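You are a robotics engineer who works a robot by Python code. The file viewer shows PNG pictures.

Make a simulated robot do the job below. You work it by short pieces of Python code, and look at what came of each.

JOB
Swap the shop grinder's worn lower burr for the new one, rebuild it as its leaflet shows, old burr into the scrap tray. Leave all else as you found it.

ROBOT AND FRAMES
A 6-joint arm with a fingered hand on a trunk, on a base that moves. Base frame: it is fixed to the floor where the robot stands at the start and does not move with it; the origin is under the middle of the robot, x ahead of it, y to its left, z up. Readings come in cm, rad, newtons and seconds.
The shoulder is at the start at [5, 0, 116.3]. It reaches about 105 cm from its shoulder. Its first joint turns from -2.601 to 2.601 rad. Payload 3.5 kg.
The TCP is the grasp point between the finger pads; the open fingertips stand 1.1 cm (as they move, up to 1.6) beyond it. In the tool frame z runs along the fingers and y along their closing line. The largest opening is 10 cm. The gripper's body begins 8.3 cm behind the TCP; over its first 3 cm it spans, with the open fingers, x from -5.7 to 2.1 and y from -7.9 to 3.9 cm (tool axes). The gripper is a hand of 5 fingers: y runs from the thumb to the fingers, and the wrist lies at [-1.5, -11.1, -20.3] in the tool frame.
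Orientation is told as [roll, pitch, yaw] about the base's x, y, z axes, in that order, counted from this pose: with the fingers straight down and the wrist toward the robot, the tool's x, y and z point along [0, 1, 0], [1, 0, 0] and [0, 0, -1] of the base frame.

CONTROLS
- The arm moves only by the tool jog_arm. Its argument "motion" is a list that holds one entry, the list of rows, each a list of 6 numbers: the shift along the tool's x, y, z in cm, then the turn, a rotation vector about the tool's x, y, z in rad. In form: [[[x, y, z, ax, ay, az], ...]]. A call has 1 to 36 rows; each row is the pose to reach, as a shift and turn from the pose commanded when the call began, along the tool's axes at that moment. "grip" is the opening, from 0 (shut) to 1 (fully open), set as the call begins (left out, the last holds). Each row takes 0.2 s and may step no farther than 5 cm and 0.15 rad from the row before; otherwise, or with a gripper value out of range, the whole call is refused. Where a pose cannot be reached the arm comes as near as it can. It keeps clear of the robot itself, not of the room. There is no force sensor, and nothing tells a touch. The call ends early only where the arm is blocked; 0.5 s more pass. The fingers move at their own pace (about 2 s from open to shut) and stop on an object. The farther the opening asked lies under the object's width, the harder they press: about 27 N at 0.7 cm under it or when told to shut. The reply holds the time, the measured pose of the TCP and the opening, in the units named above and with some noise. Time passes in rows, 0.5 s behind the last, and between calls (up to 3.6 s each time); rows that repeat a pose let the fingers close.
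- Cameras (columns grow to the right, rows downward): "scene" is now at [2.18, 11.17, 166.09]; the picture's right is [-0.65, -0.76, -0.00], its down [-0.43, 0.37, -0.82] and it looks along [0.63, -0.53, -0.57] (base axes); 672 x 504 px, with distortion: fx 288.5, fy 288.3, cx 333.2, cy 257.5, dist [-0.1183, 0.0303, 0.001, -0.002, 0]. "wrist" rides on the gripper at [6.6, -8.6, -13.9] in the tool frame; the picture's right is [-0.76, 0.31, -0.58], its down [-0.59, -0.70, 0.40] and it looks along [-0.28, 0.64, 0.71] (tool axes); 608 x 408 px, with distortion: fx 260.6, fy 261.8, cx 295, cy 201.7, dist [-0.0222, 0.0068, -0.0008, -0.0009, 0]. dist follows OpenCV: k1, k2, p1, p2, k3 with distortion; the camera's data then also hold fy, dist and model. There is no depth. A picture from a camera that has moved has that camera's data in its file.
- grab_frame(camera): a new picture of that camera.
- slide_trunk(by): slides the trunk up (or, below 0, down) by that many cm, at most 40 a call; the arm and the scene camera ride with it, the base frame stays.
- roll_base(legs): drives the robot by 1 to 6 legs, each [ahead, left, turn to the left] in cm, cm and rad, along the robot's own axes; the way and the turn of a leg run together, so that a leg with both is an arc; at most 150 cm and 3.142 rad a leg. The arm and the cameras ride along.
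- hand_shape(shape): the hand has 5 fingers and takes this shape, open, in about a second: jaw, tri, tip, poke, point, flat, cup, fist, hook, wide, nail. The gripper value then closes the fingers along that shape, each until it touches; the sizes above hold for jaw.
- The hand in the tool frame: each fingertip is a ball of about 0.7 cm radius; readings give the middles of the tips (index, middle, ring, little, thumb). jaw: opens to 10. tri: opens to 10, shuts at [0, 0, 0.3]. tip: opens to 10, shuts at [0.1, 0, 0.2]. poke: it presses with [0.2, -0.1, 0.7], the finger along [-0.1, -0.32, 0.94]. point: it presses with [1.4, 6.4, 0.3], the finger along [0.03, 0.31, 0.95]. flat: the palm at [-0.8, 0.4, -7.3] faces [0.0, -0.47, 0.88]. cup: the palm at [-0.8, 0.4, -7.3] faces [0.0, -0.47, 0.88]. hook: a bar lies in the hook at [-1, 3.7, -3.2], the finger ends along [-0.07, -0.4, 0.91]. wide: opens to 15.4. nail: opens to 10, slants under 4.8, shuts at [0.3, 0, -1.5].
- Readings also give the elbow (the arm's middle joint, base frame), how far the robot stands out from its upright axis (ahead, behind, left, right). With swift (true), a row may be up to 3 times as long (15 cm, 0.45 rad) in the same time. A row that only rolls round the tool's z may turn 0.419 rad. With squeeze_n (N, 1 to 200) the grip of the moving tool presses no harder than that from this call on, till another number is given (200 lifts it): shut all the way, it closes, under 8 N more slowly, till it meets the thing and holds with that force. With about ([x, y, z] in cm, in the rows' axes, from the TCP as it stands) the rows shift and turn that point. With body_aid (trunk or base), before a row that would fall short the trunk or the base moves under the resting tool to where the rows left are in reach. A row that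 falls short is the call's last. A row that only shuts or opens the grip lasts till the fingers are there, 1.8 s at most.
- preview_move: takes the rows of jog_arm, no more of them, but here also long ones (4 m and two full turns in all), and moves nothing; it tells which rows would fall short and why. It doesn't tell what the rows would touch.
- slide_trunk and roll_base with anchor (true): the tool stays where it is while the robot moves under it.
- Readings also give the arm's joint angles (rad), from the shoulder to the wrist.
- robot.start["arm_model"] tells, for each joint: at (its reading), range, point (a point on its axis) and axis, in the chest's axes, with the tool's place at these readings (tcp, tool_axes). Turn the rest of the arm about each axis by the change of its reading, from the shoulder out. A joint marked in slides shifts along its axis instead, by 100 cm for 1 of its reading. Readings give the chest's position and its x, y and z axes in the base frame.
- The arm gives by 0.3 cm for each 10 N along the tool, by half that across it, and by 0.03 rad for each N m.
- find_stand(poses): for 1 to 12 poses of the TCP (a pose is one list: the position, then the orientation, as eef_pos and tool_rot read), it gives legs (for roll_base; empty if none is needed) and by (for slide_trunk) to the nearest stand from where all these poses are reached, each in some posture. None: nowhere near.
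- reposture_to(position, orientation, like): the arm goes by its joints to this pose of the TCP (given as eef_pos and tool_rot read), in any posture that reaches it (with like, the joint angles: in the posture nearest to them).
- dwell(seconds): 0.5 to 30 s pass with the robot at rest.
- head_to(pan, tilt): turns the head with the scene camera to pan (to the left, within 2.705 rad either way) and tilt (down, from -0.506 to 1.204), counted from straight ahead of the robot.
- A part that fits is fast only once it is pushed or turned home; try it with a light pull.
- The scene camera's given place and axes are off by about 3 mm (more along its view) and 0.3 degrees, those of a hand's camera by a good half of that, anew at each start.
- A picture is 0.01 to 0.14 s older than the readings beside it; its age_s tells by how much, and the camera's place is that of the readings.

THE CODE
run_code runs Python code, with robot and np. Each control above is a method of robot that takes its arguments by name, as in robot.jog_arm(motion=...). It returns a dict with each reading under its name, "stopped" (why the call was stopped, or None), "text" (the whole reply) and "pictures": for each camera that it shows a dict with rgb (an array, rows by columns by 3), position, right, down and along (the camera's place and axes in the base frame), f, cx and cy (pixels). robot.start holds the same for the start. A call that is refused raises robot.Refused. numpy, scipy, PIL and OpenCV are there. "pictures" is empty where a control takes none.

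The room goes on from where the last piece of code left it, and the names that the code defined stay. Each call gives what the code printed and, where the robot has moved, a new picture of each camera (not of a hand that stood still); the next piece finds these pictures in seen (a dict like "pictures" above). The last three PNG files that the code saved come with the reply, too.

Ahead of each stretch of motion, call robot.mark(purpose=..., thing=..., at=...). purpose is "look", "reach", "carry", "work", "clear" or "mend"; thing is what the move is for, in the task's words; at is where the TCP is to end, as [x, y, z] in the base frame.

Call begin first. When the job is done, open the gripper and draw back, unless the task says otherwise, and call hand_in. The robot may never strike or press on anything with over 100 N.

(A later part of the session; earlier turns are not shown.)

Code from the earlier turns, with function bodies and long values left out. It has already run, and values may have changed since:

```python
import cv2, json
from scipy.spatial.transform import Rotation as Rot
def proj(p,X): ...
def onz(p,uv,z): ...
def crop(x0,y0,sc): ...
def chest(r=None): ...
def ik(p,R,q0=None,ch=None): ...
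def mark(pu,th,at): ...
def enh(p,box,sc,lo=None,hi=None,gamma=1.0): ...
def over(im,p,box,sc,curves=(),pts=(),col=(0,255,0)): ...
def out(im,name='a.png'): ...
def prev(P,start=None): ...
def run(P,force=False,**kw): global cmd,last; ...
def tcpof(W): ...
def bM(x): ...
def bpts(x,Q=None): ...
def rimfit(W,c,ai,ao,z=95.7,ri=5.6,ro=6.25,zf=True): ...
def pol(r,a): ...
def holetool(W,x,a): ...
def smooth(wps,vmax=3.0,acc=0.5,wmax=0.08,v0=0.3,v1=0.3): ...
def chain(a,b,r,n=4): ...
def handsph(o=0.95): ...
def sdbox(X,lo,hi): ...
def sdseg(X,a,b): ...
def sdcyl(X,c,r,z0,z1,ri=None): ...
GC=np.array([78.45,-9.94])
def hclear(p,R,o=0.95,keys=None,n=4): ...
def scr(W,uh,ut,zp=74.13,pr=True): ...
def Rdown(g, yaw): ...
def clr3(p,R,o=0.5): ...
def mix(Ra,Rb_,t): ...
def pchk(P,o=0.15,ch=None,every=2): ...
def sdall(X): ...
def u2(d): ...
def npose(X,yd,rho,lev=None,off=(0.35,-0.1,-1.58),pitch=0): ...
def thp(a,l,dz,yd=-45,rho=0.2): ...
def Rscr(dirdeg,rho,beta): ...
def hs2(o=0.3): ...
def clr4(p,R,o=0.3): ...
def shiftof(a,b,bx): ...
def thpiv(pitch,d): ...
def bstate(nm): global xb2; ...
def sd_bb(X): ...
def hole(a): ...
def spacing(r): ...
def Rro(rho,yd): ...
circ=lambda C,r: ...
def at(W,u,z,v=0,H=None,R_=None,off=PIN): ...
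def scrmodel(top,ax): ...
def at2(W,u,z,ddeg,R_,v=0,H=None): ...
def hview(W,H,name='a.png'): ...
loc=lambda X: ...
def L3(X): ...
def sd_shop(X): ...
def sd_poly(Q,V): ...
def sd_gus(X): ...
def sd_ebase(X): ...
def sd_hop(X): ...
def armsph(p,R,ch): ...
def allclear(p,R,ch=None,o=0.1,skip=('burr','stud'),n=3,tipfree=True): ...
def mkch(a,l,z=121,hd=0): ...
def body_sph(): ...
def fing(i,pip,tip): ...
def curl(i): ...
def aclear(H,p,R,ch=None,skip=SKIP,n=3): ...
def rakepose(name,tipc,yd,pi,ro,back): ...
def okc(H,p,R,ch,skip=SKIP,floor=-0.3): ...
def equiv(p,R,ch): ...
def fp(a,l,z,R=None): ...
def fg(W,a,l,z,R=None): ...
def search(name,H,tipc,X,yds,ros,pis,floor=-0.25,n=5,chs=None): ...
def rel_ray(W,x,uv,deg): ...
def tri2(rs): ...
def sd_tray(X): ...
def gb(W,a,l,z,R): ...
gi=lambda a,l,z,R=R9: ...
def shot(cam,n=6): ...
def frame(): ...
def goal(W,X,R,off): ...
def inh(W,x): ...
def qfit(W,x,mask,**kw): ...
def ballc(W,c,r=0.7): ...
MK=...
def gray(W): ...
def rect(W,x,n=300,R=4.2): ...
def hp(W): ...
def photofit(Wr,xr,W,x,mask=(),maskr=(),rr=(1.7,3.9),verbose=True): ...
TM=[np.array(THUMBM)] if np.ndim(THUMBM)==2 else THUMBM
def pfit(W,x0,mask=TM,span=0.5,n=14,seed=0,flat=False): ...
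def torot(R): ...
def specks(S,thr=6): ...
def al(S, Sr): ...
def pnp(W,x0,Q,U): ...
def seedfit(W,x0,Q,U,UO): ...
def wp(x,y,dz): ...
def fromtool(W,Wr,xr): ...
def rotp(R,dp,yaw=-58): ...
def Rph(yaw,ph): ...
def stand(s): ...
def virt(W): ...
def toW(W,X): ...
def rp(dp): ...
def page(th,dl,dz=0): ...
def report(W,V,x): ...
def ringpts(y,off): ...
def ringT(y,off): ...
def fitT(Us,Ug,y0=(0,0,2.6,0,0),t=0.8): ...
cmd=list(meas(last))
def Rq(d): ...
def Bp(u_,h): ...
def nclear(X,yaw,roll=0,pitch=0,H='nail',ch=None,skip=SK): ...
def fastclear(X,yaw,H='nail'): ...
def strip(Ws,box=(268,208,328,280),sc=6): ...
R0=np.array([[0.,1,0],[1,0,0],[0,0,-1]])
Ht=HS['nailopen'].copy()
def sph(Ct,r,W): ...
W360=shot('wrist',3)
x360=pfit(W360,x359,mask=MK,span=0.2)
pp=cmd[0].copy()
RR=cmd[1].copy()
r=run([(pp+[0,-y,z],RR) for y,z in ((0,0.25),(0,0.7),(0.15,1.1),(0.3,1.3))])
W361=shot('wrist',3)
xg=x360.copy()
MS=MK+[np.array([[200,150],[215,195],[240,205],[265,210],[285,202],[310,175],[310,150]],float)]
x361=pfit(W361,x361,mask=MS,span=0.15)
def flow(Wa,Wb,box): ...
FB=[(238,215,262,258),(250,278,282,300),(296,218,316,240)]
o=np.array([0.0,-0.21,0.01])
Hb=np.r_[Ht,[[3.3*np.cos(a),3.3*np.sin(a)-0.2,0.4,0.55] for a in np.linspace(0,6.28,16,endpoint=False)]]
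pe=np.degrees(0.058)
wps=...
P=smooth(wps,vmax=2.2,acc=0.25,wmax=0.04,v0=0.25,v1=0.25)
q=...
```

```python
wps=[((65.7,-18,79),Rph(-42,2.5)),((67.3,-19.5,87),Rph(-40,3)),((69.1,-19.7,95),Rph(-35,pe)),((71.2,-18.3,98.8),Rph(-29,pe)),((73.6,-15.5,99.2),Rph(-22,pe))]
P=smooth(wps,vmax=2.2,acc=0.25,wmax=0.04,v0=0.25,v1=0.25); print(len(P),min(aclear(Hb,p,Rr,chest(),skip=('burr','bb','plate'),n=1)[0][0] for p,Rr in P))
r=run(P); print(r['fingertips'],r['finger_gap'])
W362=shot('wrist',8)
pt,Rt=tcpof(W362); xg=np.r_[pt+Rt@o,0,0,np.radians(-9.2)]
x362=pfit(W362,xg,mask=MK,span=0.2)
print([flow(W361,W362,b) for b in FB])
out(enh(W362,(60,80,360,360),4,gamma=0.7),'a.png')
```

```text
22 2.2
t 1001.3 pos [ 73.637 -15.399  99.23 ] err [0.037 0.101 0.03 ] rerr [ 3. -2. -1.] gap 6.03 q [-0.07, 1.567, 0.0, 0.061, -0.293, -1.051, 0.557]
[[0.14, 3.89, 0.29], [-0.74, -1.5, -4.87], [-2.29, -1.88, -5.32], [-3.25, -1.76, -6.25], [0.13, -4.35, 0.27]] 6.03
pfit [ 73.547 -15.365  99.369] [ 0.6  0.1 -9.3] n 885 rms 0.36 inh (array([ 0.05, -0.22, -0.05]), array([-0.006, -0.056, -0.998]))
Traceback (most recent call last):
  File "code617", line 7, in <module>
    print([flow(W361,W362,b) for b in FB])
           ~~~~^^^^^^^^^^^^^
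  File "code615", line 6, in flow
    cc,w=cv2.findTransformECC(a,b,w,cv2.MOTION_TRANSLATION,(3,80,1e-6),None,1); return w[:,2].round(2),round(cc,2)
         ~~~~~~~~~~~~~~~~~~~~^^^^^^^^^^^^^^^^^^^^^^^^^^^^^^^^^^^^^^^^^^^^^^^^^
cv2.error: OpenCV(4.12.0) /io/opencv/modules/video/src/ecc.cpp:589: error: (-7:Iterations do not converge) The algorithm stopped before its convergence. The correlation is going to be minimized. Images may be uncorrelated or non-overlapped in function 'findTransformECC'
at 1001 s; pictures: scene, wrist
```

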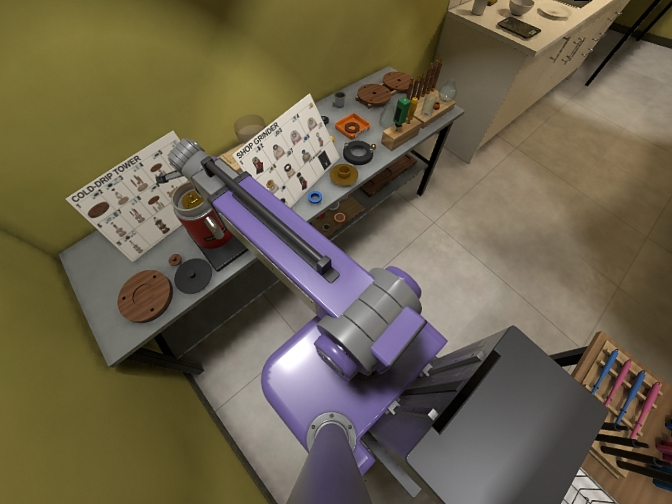

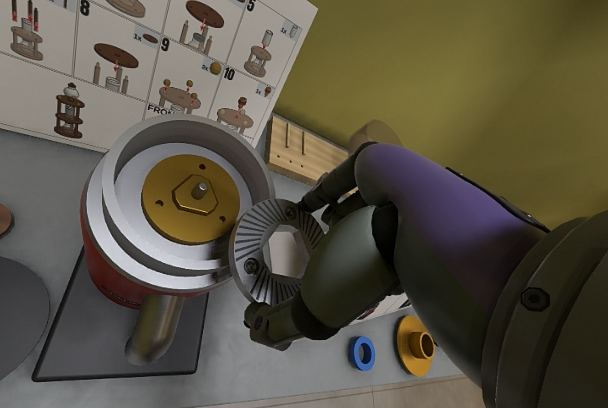

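```python
out(enh(W362,(130,140,250,260),9,gamma=0.7),'a.png')
xr=rimfit(W362,GC,np.arange(-40,240,20),np.arange(-20,100,20))
b1=np.array((70,100,290,310))
out(over(enh(W362,b1,5,gamma=0.7),W362,b1,5,[circ(xr[:3],5.6),circ(xr[:3],6.25)]),'b.png')
```

```text
rim [78.466 -9.984 95.66 ] 0.45
 ri [5.58 5.6  5.58 5.6  5.61 5.61 5.61 5.6  5.61 5.62 5.6  5.53 5.6  5.62]
 ro [6.33 6.2  6.37 6.24 6.21 6.22]
at 1001 s; pictures: a.png, b.png
```

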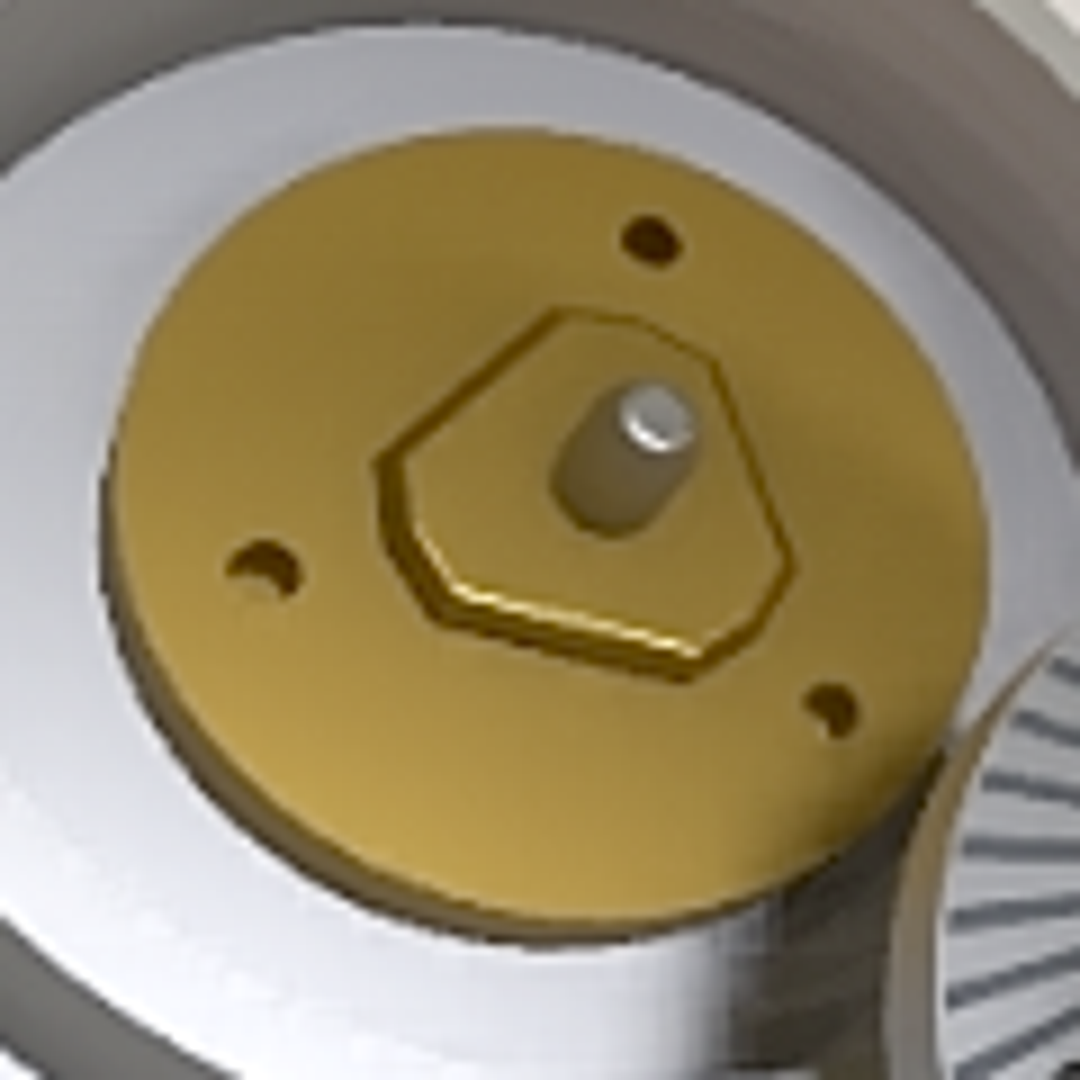

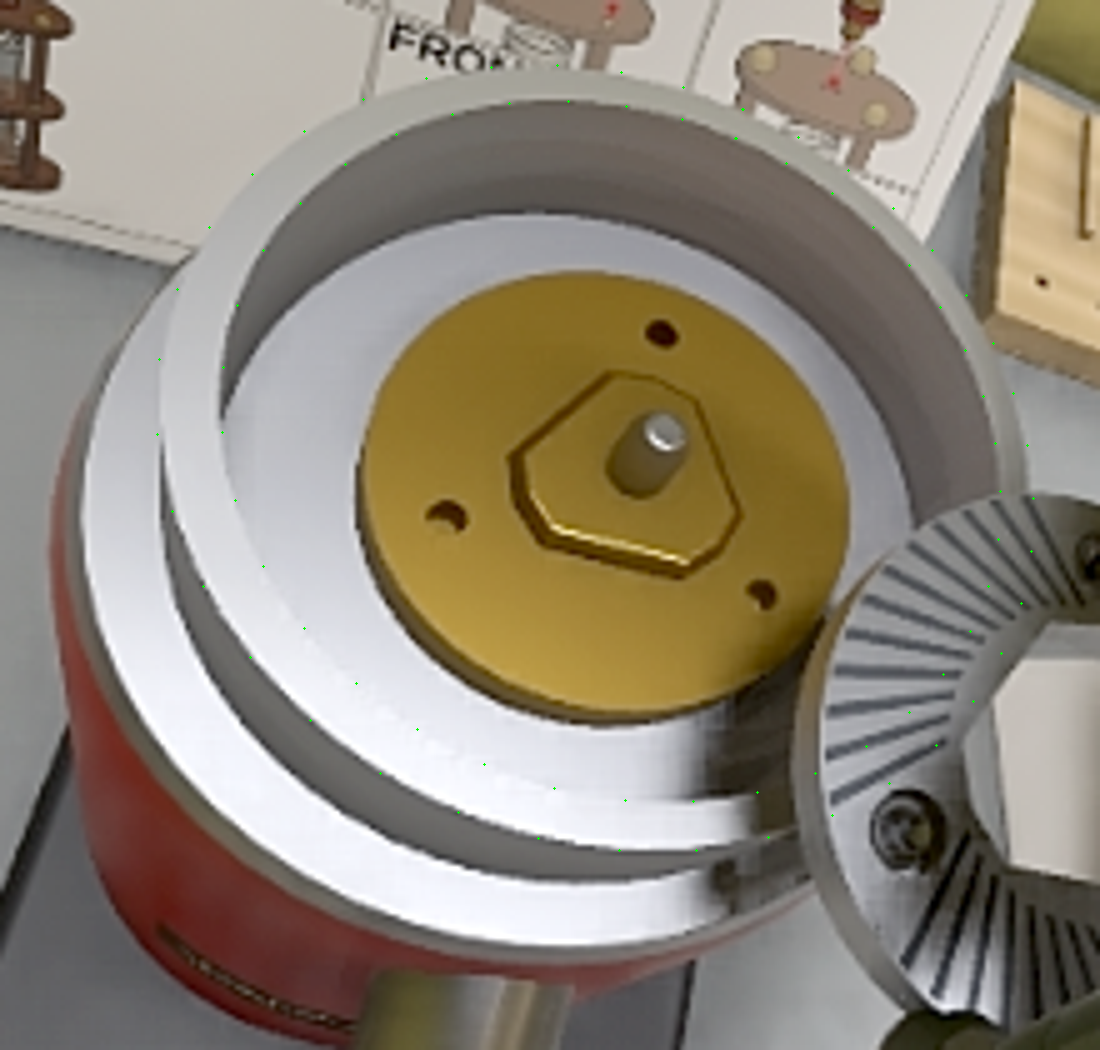

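```python
c=crop(130,140,9); U=[c(652,241),c(265,572),c(833,710)]
for z in (93.3,93.5,93.7):
    X=np.array([onz(W362,u,z) for u in U]); C_=X.mean(0); d=X-C_
    print(z,C_.round(2),np.linalg.norm(d,axis=1).round(2),(np.degrees(np.arctan2(d[:,1],d[:,0]))-[0,120,-120]).round(1))
for z in (93.8,94.0): print('stud base',onz(W362,c(607,487),z).round(2))
for z in (95.3,95.6): print('stud top',onz(W362,c(655,417),z).round(2))
V=[(378,465),(443,626),(690,682),(795,570)]; T_=[(560,312),(403,462),(455,585),(700,650),(782,560),(712,365)]
print([np.linalg.norm(onz(W362,c(*v),93.55)[:2]-xr[:2]).round(2) for v in V])
for z in (93.8,94.0): print([np.linalg.norm(onz(W362,c(*v),z)[:2]-xr[:2]).round(2) for v in T_])
print(onz(W362,c(100,540),92.9),onz(W362,c(540,950),92.9), onz(W362,c(430,22),92.9),np.linalg.norm(onz(W362,c(430,22),92.9)[:2]-xr[:2]))
```

```text
93.3 [78.55 -9.99 93.3 ] [2.83 2.84 2.83] [0.7 0.8 0.8]
93.5 [78.45 -9.96 93.5 ] [2.8  2.81 2.8 ] [0.7 0.8 0.8]
93.7 [78.36 -9.93 93.7 ] [2.78 2.78 2.78] [0.7 0.8 0.8]
stud base [78.49 -9.97 93.8 ]
stud base [78.39 -9.94 94.  ]
stud top [78.51 -9.96 95.3 ]
stud top [78.35 -9.91 95.6 ]
[np.float64(1.85), np.float64(1.85), np.float64(1.84), np.float64(1.84)]
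[np.float64(1.74), np.float64(1.7), np.float64(1.63), np.float64(1.66), np.float64(1.65), np.float64(1.67)]
[np.float64(1.65), np.float64(1.74), np.float64(1.71), np.float64(1.69), np.float64(1.61), np.float64(1.55)]
[77.173 -6.336 92.9  ] [ 74.537 -10.438  92.9  ] [83.153 -7.585 92.9  ] 5.265225465426496
at 1001 s; pictures: none, as the robot has not moved
```

```python
def bgoal(W,x,C,yaw):
    # command pose that puts the held burr (fit x in W) level at centre C with the given yaw
    pt,Rt=tcpof(W); M=bM(x); Rn=Rot.from_euler('z',np.radians(yaw)).as_matrix()@M.T@Rt
    return goal(W,C,Rn,Rt.T@(x[:3]-pt))
x362b=x362.copy()
pg,Rg=bgoal(W362,x362,(78.46,-9.97,96.9),0.8); print(pg,Rot.from_matrix(Rg@R0.T).as_euler('xyz',degrees=True))
P=smooth([(pg+[-1.2,-1.3,2.0],Rg),(pg+[0,0,1.0],Rg),(pg,Rg)],vmax=1.3,acc=0.25,wmax=0.04,v0=0.25,v1=0.25)
print(len(P),[aclear(Hb,p,Rr,chest(),skip=('burr','bb','plate'),n=1)[0][0] for p,Rr in P])
```

```text
[ 78.532 -10.071  96.733] [ -0.555   3.007 -11.956]
11 [2.5, 2.4, 2.4, 2.3, 2.3, 2.2, 1.9, 1.5, 0.9, 0.3, -0.0]
at 1001 s; pictures: none, as the robot has not moved
```

```python
r=run(P); print(r['fingertips'],r['finger_gap'])
W363=shot('wrist',8)
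pt,Rt=tcpof(W363); xg=np.r_[pt+Rt@o,0,0,np.radians(0.8)]
x363=pfit(W363,xg,mask=MK,span=0.15)
xr=rimfit(W363,GC,np.r_[np.arange(20,170,12),-35,-45,-55],np.arange(20,170,15))
b1=np.array((160,150,370,380))
out(over(enh(W363,b1,5,gamma=0.7),W363,b1,5,[circ(xr[:3],5.6),circ(xr[:3],6.25)]),'a.png')
```

```text
t 1003.9 pos [ 78.604 -10.162  96.72 ] err [ 0.071 -0.091 -0.013] rerr [-1.  3. -0.] gap 6.06 q [-0.127, 1.527, 0.0, 0.112, -0.244, -0.983, 0.433]
[[0.09, 4.05, 0.32], [-0.74, -1.5, -4.87], [-2.29, -1.88, -5.32], [-3.25, -1.76, -6.25], [0.13, -4.35, 0.27]] 6.06
pfit [ 78.521 -10.079  96.889] [-0.3  0.2  0.6] n 884 rms 0.39 inh (array([ 0.04, -0.19, -0.01]), array([-0.004, -0.056, -0.998]))
rim [78.53  -9.951 95.677] 0.48
 ri [5.59 5.63 5.62 5.63 5.62 5.65 5.64 5.62 5.63 5.62 5.62 5.61 5.61 5.72 5.58 5.67]
 ro [6.2  6.22 6.22 6.21 6.22 6.23 6.22 6.22 6.22 6.22]
at 1004 s; pictures: scene, wrist, a.png
```

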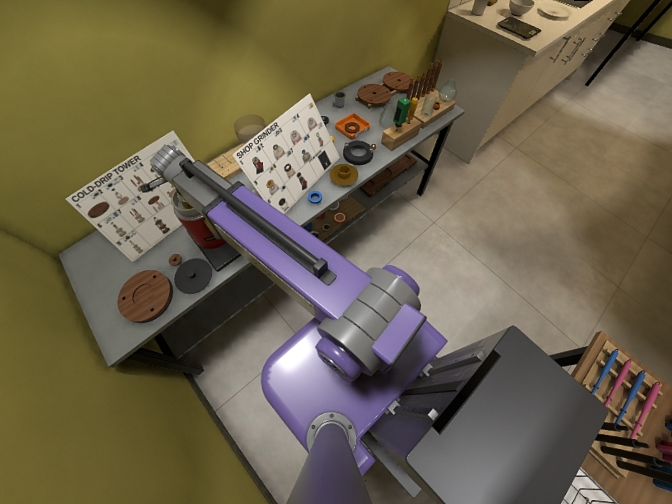

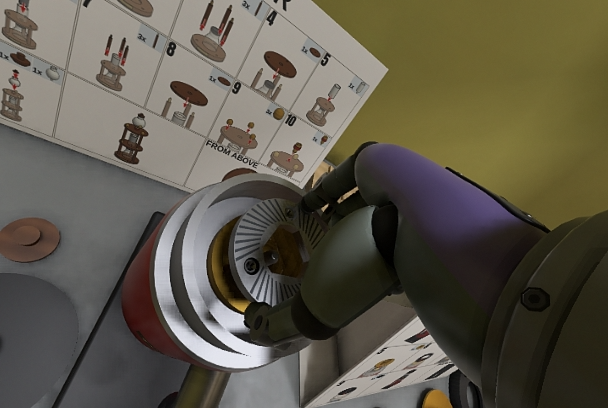

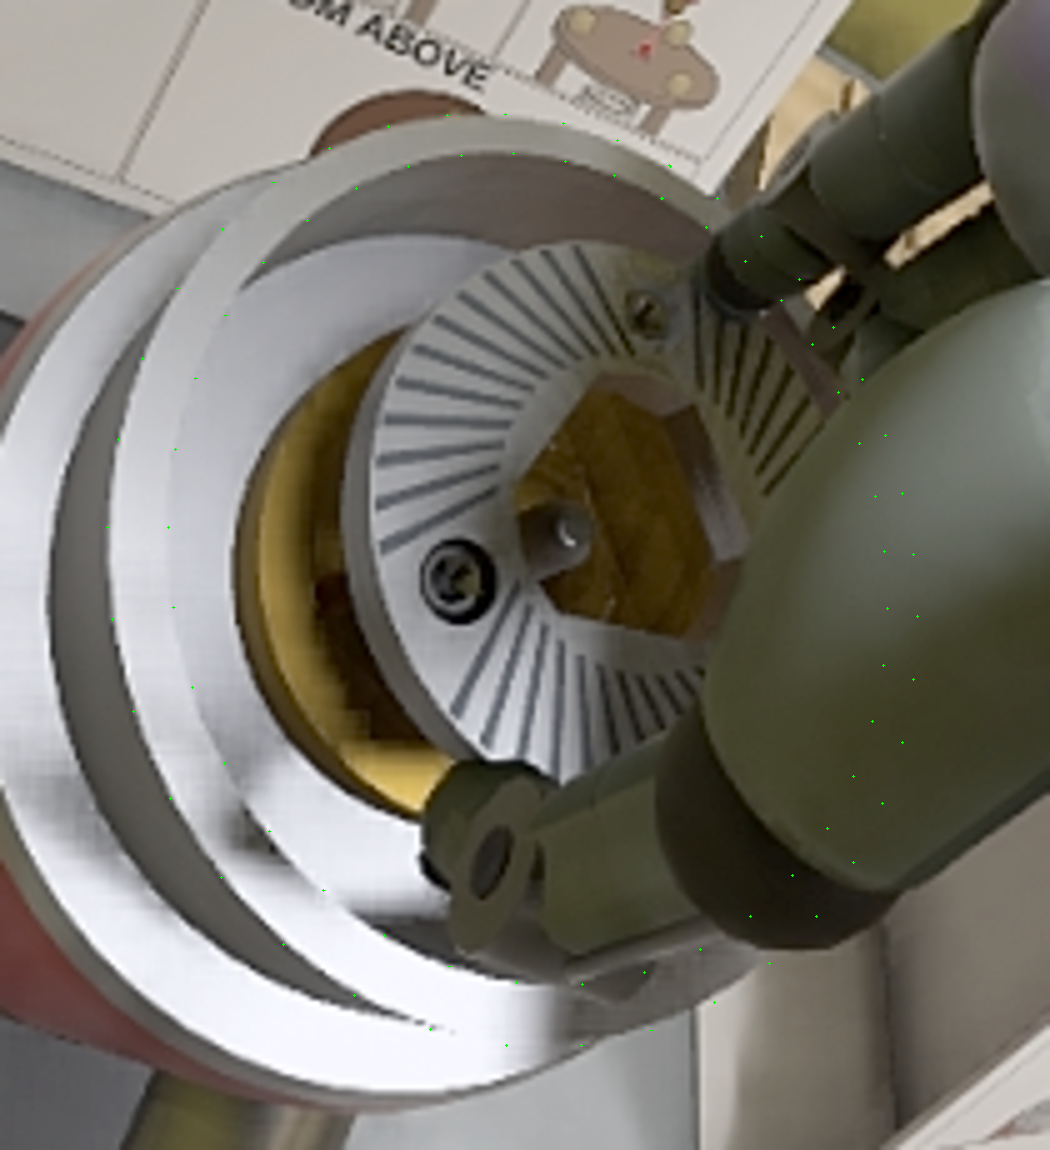

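```python
c=crop(160,150,5); print(onz(W363,c(570,532),95.4))
pg,Rg=bgoal(W363,x363,(xr[0]-0.01,xr[1],xr[2]-1.25+0.8),0.8)
r=run(smooth([(pg+[0,0,1.0],Rg),(pg,Rg)],vmax=0.5,acc=0.1,wmax=0.03,v0=0.2,v1=0.15)); print(r['finger_gap'])
W364=shot('wrist',8)
pt,Rt=tcpof(W364); xg=np.r_[pt+Rt@o,0,0,np.radians(0.8)]
x364=pfit(W364,xg,mask=MK,span=0.15)
xr=rimfit(W364,GC,np.r_[np.arange(20,170,12),-35,-45,-55],np.arange(20,170,15))
print(x364[:3]-xr[:3])
b1=np.array((180,140,370,370))
out(over(enh(W364,b1,5,gamma=0.6),W364,b1,5,[circ(xr[:3],5.6),circ(xr[:3],6.25)],pts=[xr[:3]-[0,0,0.27]]),'a.png')
```

```text
[78.452 -9.867 95.4  ]
t 1005.5 pos [78.676 -9.912 95.06 ] err [ 0.144  0.03  -0.012] rerr [0. 4. 4.] gap 6.05 q [-0.127, 1.497, 0.0, 0.112, -0.241, -0.948, 0.435]
6.05
pfit [78.507 -9.825 95.177] [-0.5 -0.1  2. ] n 890 rms 0.39 inh (array([ 0.  , -0.22, -0.04]), array([ 0.001, -0.058, -0.998]))
rim [78.577 -9.92  95.565] 0.54
 ri [5.61 5.59 5.61 5.61 5.61 5.64 5.61 5.61 5.6  5.62 5.61 5.63 5.63 5.52 5.6  5.63]
 ro [6.35 6.19 6.24 6.32 6.21 6.22 6.21 6.22 6.23 6.23]
[-0.069  0.096 -0.388]
at 1006 s; pictures: scene, wrist, a.png
```

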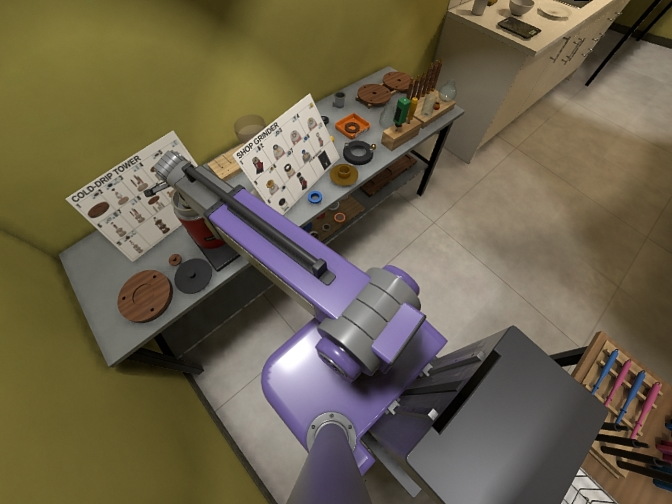

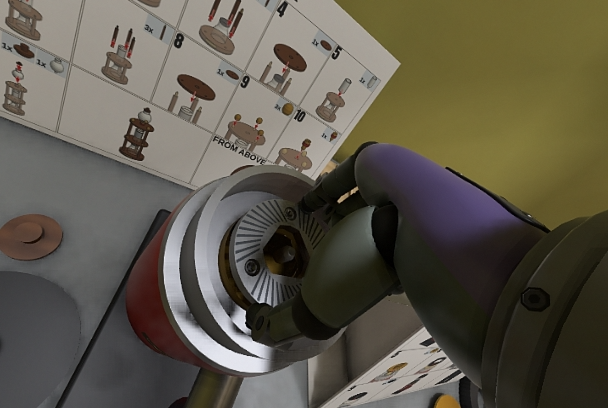

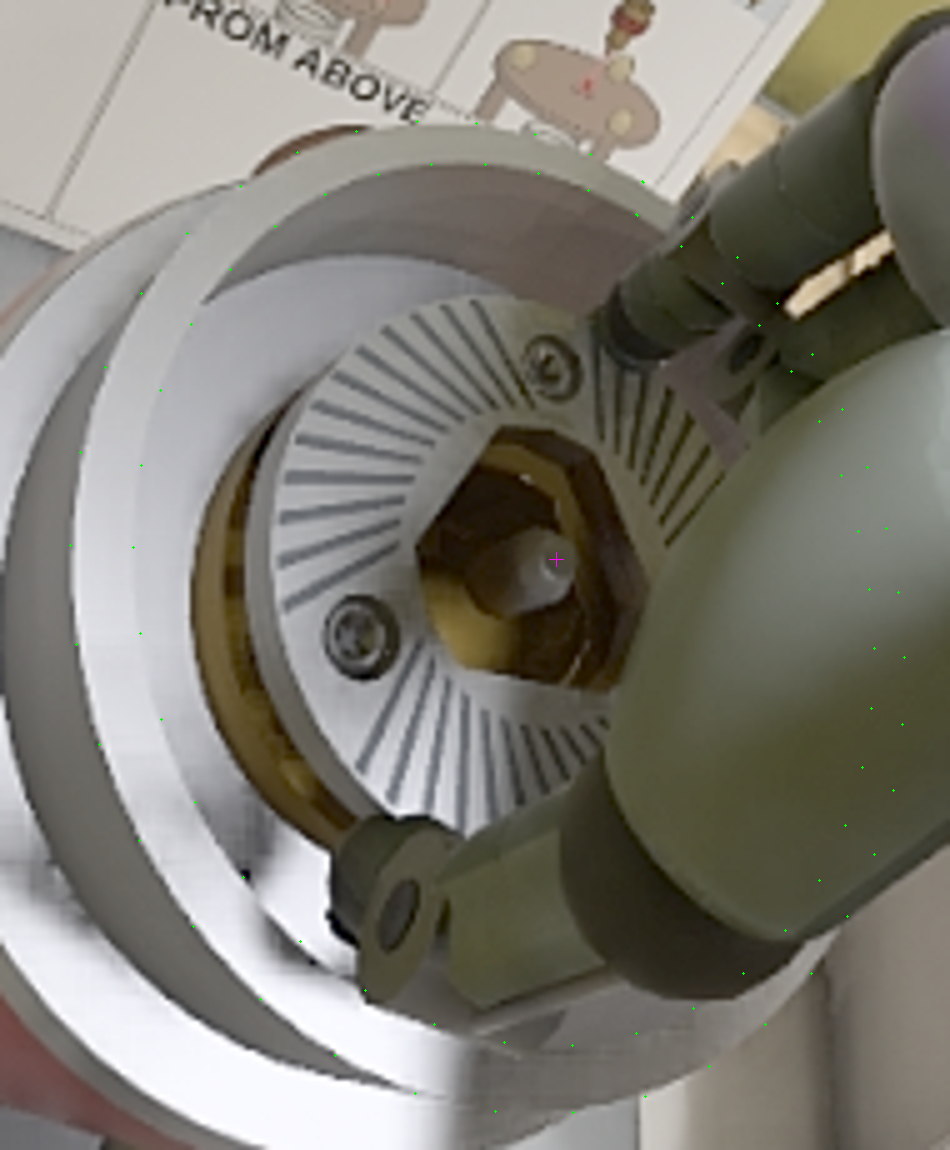

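```python
for W,x in ((W362,x362),(W363,x363),(W364,x364)):
    pt,Rt=tcpof(W); xx=pfit(W,x,mask=MK,span=0.1,seed=3); M=Rt.T@bM(xx); print('  in-hand yaw',np.degrees(np.arctan2(M[0,0],M[1,0])).round(2),'hand',Rot.from_matrix(Rt@R0.T).as_euler('xyz',degrees=True).round(2))
for b in FB:
    try: print(flow(W363,W364,b))
    except Exception as e: print('x')
xr2=rimfit(W364,xr,np.r_[np.arange(20,170,12),-35,-55],np.arange(35,170,15),z=xr[2])
c=crop(180,140,5)
for dz in (0.2,0.3,0.4): print(onz(W364,c(551,567),xr[2]-dz)-xr[:3])
out(np.hstack([enh(W,(225,190,330,320),6,gamma=0.6) for W in (W363,W364)]),'a.png')
```

```text
pfit [ 73.548 -15.366  99.367] [ 0.6  0.1 -9.3] n 900 rms 0.36 inh (array([ 0.05, -0.22, -0.05]), array([-0.006, -0.056, -0.998]))
  in-hand yaw 12.73 hand [  0.17   3.54 -21.98]
pfit [ 78.518 -10.076  96.894] [-0.2  0.2  0.6] n 902 rms 0.39 inh (array([ 0.04, -0.2 , -0.02]), array([-0.004, -0.056, -0.998]))
  in-hand yaw 12.54 hand [ -0.52   3.39 -11.99]
pfit [78.509 -9.827 95.172] [-0.5 -0.1  2. ] n 880 rms 0.39 inh (array([ 0.  , -0.22, -0.03]), array([ 0.002, -0.058, -0.998]))
  in-hand yaw 13.44 hand [ -0.35   3.13 -11.43]
x
x
(array([0.15, 0.08], dtype=float32), 0.94)
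rim [78.582 -9.919 95.556] 0.6
 ri [5.62 5.59 5.6  5.6  5.61 5.63 5.61 5.61 5.6  5.62 5.61 5.63 5.63 5.54 5.64]
 ro [6.19 6.35 6.33 6.2  6.21 6.21 6.22 6.23 6.23]
[-0.164  0.087 -0.2  ]
[-0.119  0.029 -0.3  ]
[-0.075 -0.028 -0.4  ]
at 1006 s; pictures: a.png
```

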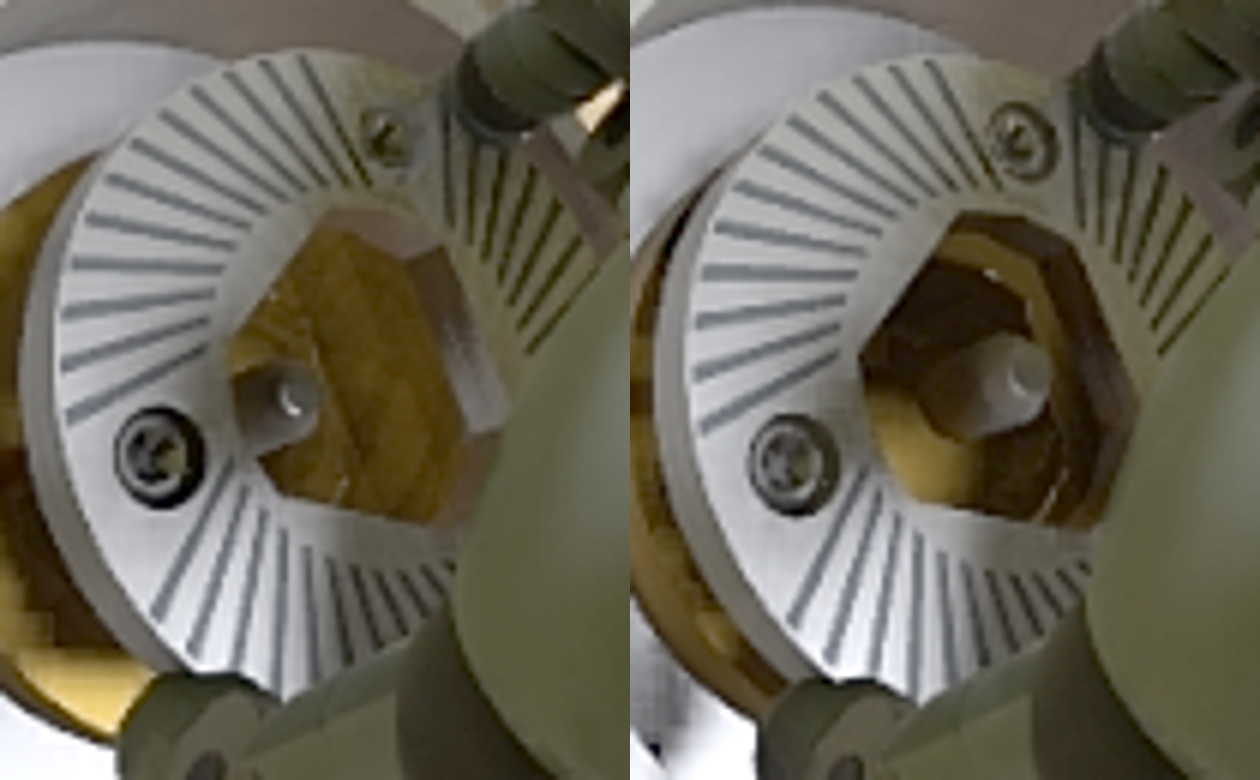

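```python
pg,Rg=bgoal(W364,x364,(xr[0]-0.04,xr[1]+0.01,xr[2]-1.22),0.9); print(pg-cmd[0])
r=run([(pg+[0,0,z],Rg) for z in (0.75,0.62,0.47,0.32,0.17,0.05,0.0)]); print(r['finger_gap'],r['fingertips'])
W365=shot('wrist',8)
pt,Rt=tcpof(W365); xg=np.r_[pt+Rt@o,0,0,np.radians(0.8)]
x365=pfit(W365,xg,mask=MK,span=0.15)
xr=rimfit(W365,GC,np.r_[np.arange(20,170,12),-35,-55],np.arange(35,170,15))
print(x365[:3]-xr[:3])
out(enh(W365,(200,160,350,350),6,gamma=0.6),'a.png')
```

```text
[ 0.028 -0.089 -0.833]
t 1007.0 pos [ 78.569 -10.079  94.41 ] err [ 0.009 -0.047  0.171] rerr [-2. -4.  3.] gap 6.0 q [-0.129, 1.485, 0.0, 0.112, -0.253, -0.937, 0.466]
6.0 [[0.07, 3.95, 0.27], [-0.74, -1.5, -4.87], [-2.26, -1.86, -5.45], [-3.25, -1.76, -6.25], [-0.1, -4.32, 0.34]]
pfit [ 78.368 -10.022  94.652] [ 0.1 -0.2  0.4] n 879 rms 0.39 inh (array([-0.01, -0.19, -0.05]), array([-0.002, -0.057, -0.998]))
rim [78.414 -9.993 95.647] 0.58
 ri [5.63 5.6  5.62 5.61 5.6  5.61 5.6  5.61 5.6  5.61 5.62 5.63 5.67 5.57 5.55]
 ro [6.21 6.3  6.3  6.19 6.19 6.21 6.23 6.23 6.24]
[-0.046 -0.028 -0.995]
at 1007 s; pictures: scene, wrist, a.png
```

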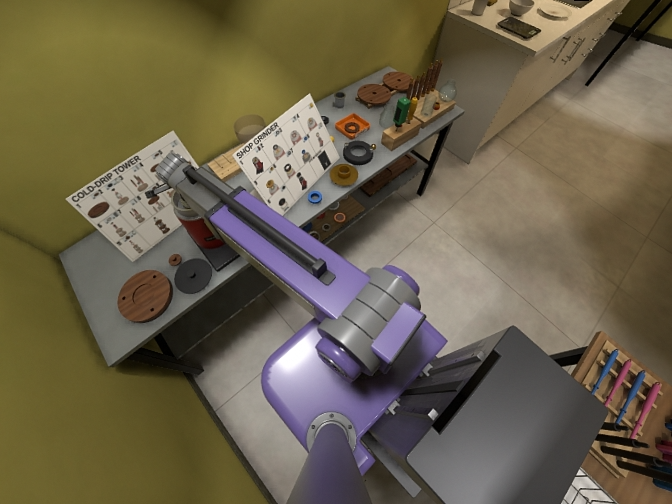

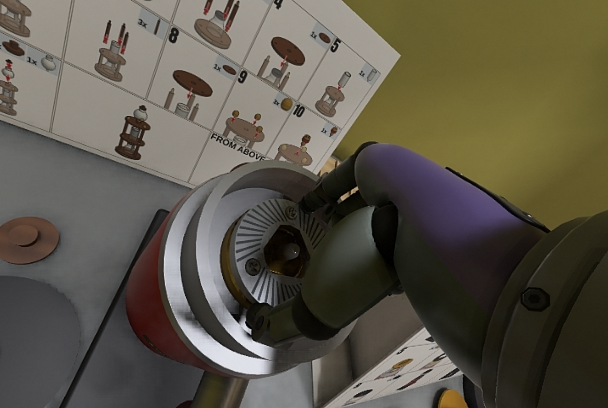

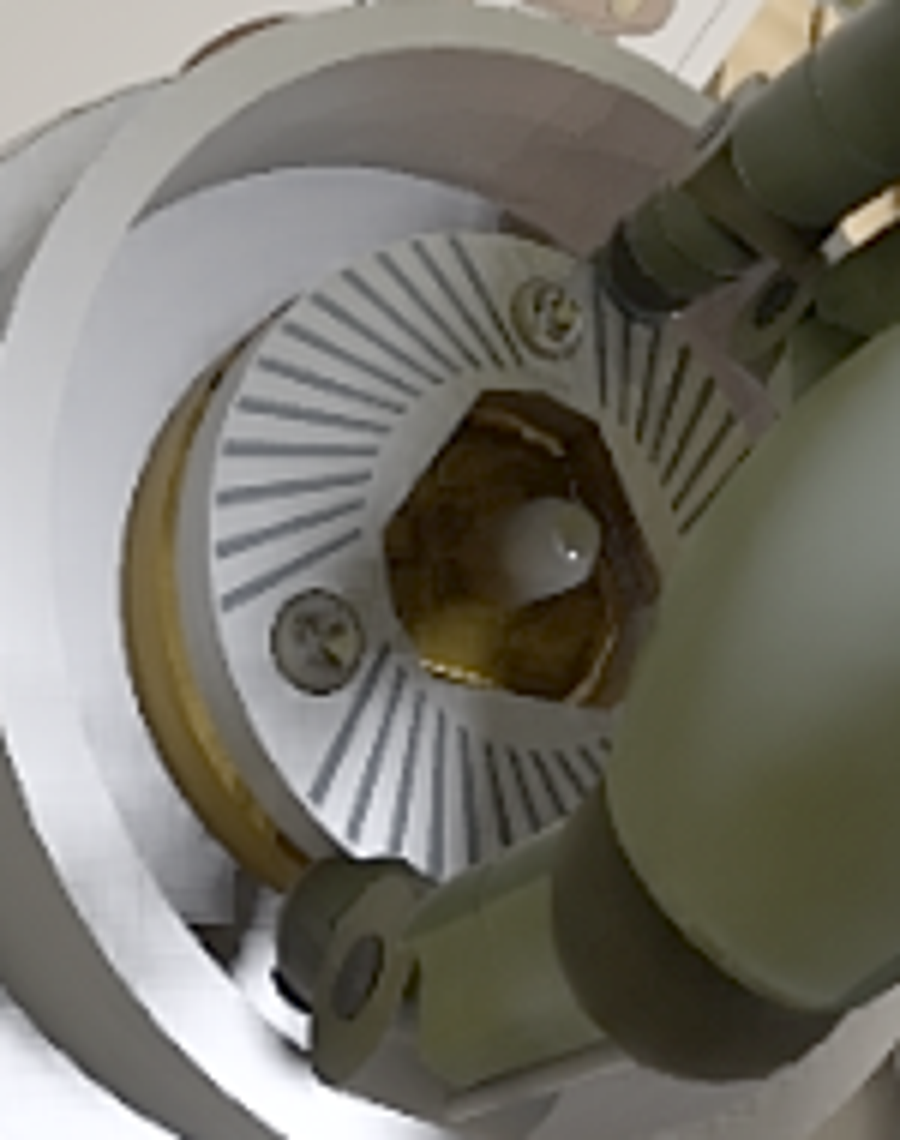

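```python
pn=cmd[0]+[0.02,0.02,0.1]; RR=cmd[1].copy()
mark('clear','new burr',pn+[0,0,4])
r=run([(pn,RR)]*4,grip=0.79); print(r['finger_gap'],r['fingertips'])
W366=shot('wrist',8)
xg=x365.copy(); xg[2]-=0.2
x366=pfit(W366,xg,mask=MK,span=0.15)
xr=rimfit(W366,GC,np.r_[np.arange(20,170,12),-35,-55],np.arange(35,170,15))
print(x366[:3]-xr[:3])
out(enh(W366,(200,160,350,350),6,gamma=0.6),'a.png')
```

```text
t 1008.4 pos [ 78.858 -10.035  94.46 ] err [ 0.278 -0.023  0.121] rerr [-1.  2.  1.] gap 8.43 q [-0.127, 1.487, 0.0, 0.113, -0.251, -0.941, 0.463]
8.43 [[0.09, 4.61, 0.24], [-0.8, -1.23, -3.78], [-2.37, -1.85, -4.72], [-3.29, -1.62, -5.28], [-0.03, -4.89, 0.28]]
pfit [78.471 -9.879 94.441] [-0.1 -0.2 -0.4] n 776 rms 0.34 inh (array([ 0.04, -0.37,  0.21]), array([ 0.001, -0.061, -0.998]))
rim [78.522 -9.906 95.68 ] 0.54
 ri [5.61 5.64 5.62 5.62 5.61 5.63 5.61 5.6  5.61 5.61 5.62 5.62 5.65 5.49 5.64]
 ro [6.19 6.23 6.31 6.22 6.21 6.22 6.22 6.23 6.23]
[-0.05   0.027 -1.238]
at 1008 s; pictures: scene, wrist, a.png
```

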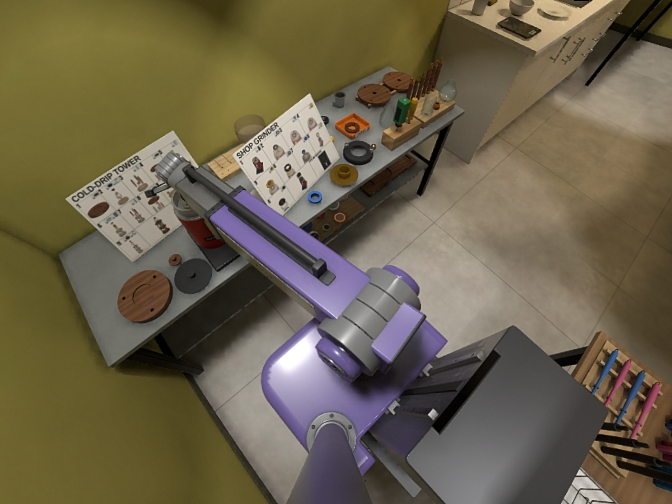

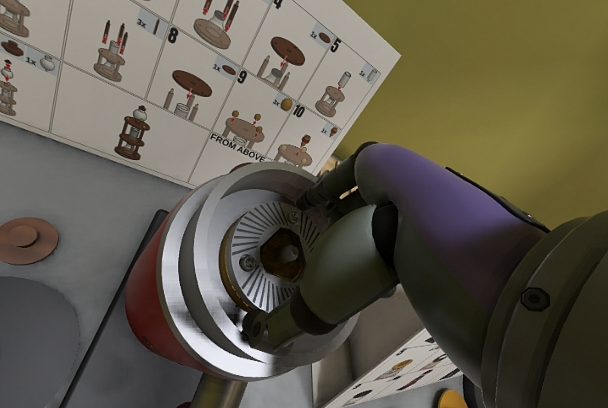

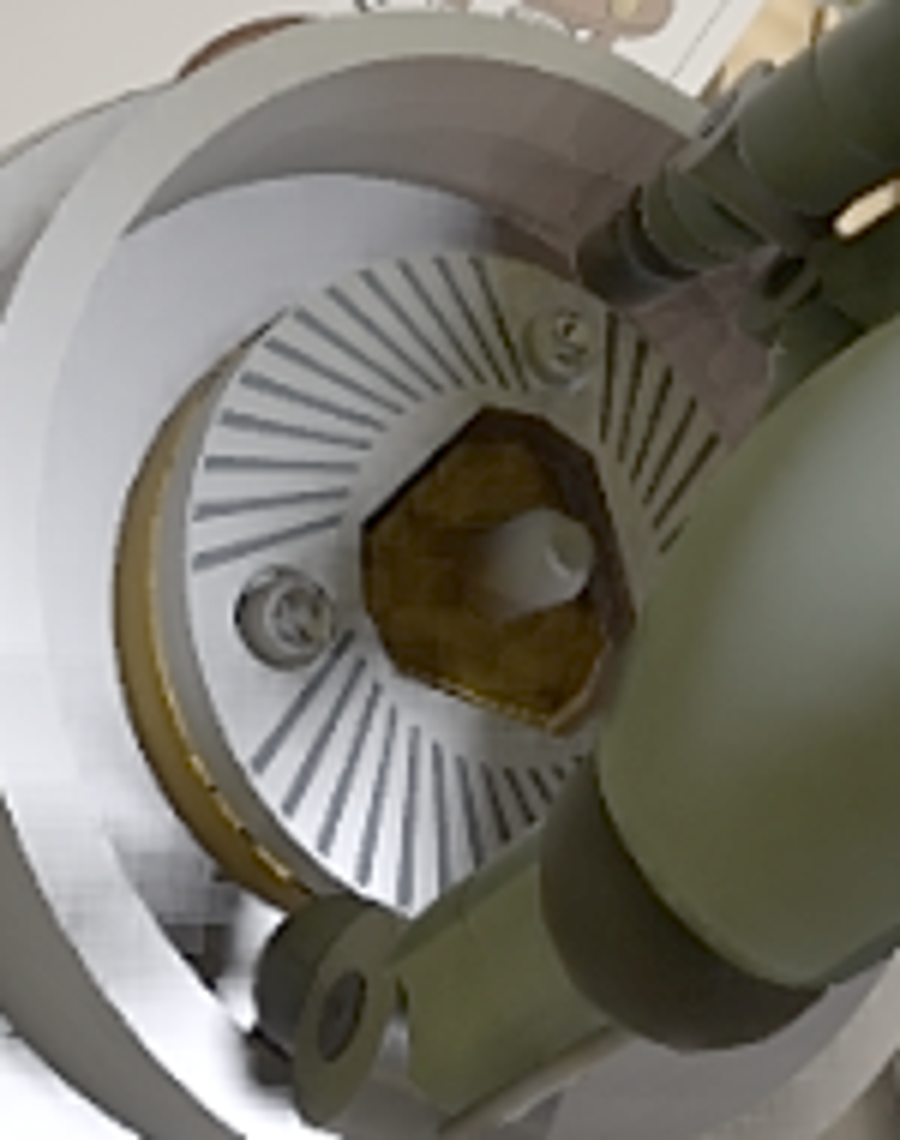

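```python
for dy in (-4,-8,-12):
    xg=x366.copy(); xg[5]=np.radians(dy); xx=pfit(W366,xg,mask=MK,span=0.1,n=5); print(xx[:3]-xr[:3])
c=crop(200,160,6)
for W,x,uvs in ((W365,x365,[(547,316),(317,642)]),(W366,x366,[(558,347),(280,617)])):
    for uv in uvs:
        d=onz(W,c(*uv),x[2])-x[:3]; print(np.linalg.norm(d[:2]).round(2),np.degrees(np.arctan2(d[1],d[0])).round(1))
```

```text
pfit [78.465 -9.875 94.445] [ 0.1 -0.2 -0.4] n 873 rms 0.34 inh (array([ 0.04, -0.37,  0.21]), array([-0.002, -0.06 , -0.998]))
[-0.056  0.03  -1.235]
pfit [78.472 -9.886 94.424] [-0.  -0.1 -8.5] n 907 rms 0.38 inh (array([ 0.03, -0.36,  0.23]), array([-0.001, -0.059, -0.998]))
[-0.049  0.02  -1.256]
pfit [78.482 -9.894 94.406] [ 0.  -0.2 -8.5] n 935 rms 0.37 inh (array([ 0.03, -0.35,  0.25]), array([-0.001, -0.06 , -0.998]))
[-0.04   0.012 -1.273]
2.87 8.7
2.83 127.8
2.84 -0.2
2.85 118.9
at 1008 s; pictures: none, as the robot has not moved
```

```python
pp=cmd[0].copy(); RR=cmd[1].copy(); s=RR@np.array([0,-0.05,0])
r=run([(pp+s+[0,0,z],RR) for z in (0.3,0.7,1.2,1.8,2.5,3.2)]+smooth([(pp+[0,0,3.2],RR),(pp+[-1.5,-2,4.6],RR),((75.0,-15.0,99.3),Rph(-15,3))],vmax=1.5,v0=1.0)[-6:])
W367=shot('wrist',12)
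xr=rimfit(W367,GC,np.arange(-40,240,20),np.arange(-20,100,20))
x367=pfit(W367,np.r_[xr[:3]-[0,0,1.25],0,0,0],mask=TM,span=0.1); print(x367[:3]-xr[:3])
u=proj(W367,x367[:3]).astype(int)
out(enh(W367,(u[0]-60,u[1]-58,u[0]+60,u[1]+62),9,gamma=0.7),'a.png'); print(u)
```

```text
t 1011.2 pos [ 74.984 -15.052  99.31 ] err [-0.016 -0.052  0.01 ] rerr [ 4. -5.  4.] gap 7.94 q [-0.054, 1.567, 0.0, 0.07, -0.216, -1.005, 0.398]
rim [78.465 -9.883 95.621] 0.27
 ri [5.6  5.62 5.61 5.63 5.63 5.62 5.62 5.6  5.61 5.59 5.6  5.6  5.6  5.61]
 ro [6.21 6.31 6.24 6.2  6.22 6.22]
pfit [78.441 -9.878 94.377] [ 0.1 -0.3  0.8] n 1347 rms 0.26 inh (array([5.79, 2.21, 4.93]), array([ 0.002, -0.055, -0.998]))
[-0.024  0.005 -1.244]
[207 203]
at 1011 s; pictures: scene, wrist, a.png
```

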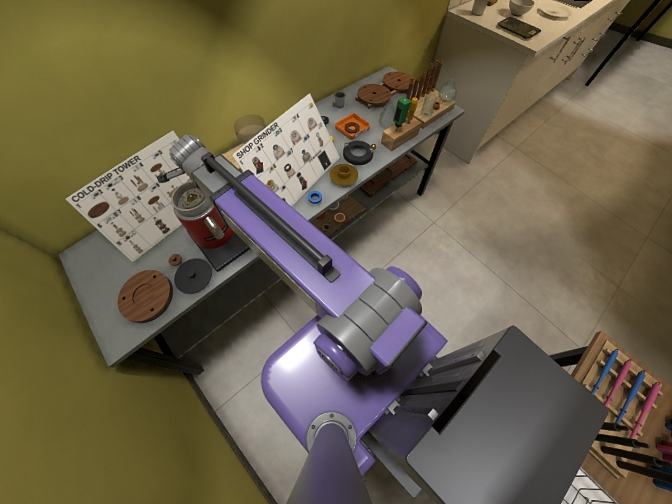

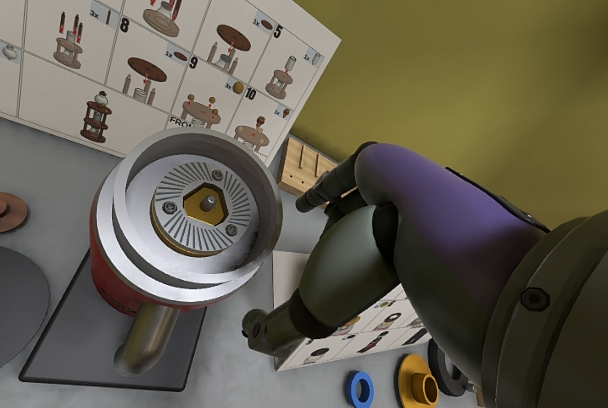

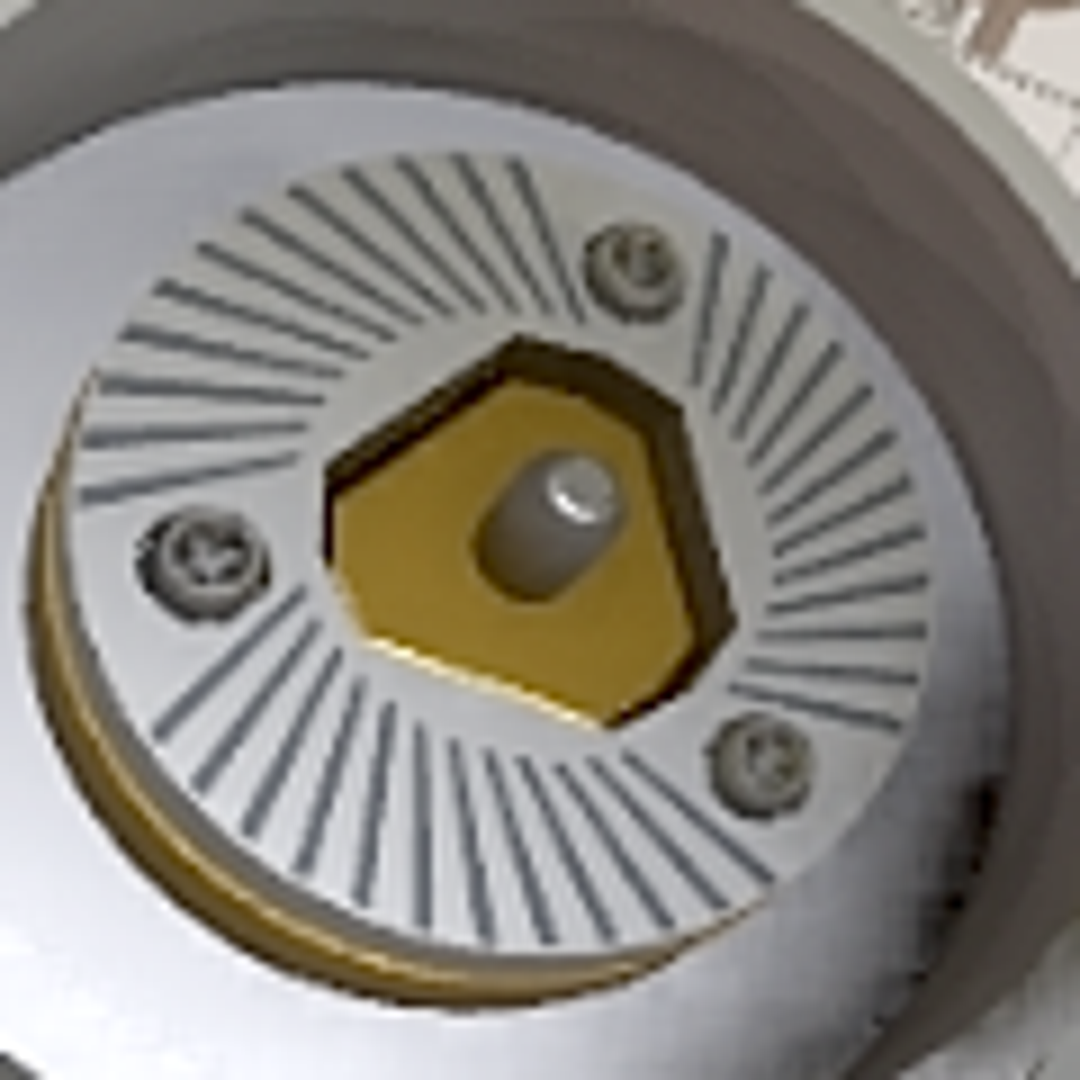

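```python
c=crop(u[0]-60,u[1]-58,9)
for a,uv in ((0,(643,262)),(120,(210,550)),(240,(773,752))):
    Hh=bpts(x367,np.array([pol(2.81,a)]))[0]
    hs=np.arange(-0.2,0.8,0.02); e=[np.linalg.norm(onz(W367,c(*uv),Hh[2]+h)[:2]-Hh[:2]) for h in hs]
    print(a,Hh.round(2),'head top',hs[np.argmin(e)].round(2),min(e).round(2))
```

```text
0 [81.25 -9.84 94.39] head top 0.26 0.0
120 [77.   -7.46 94.37] head top 0.4 0.04
240 [ 77.07 -12.33  94.37] head top 0.34 0.07
at 1011 s; pictures: none, as the robot has not moved
```

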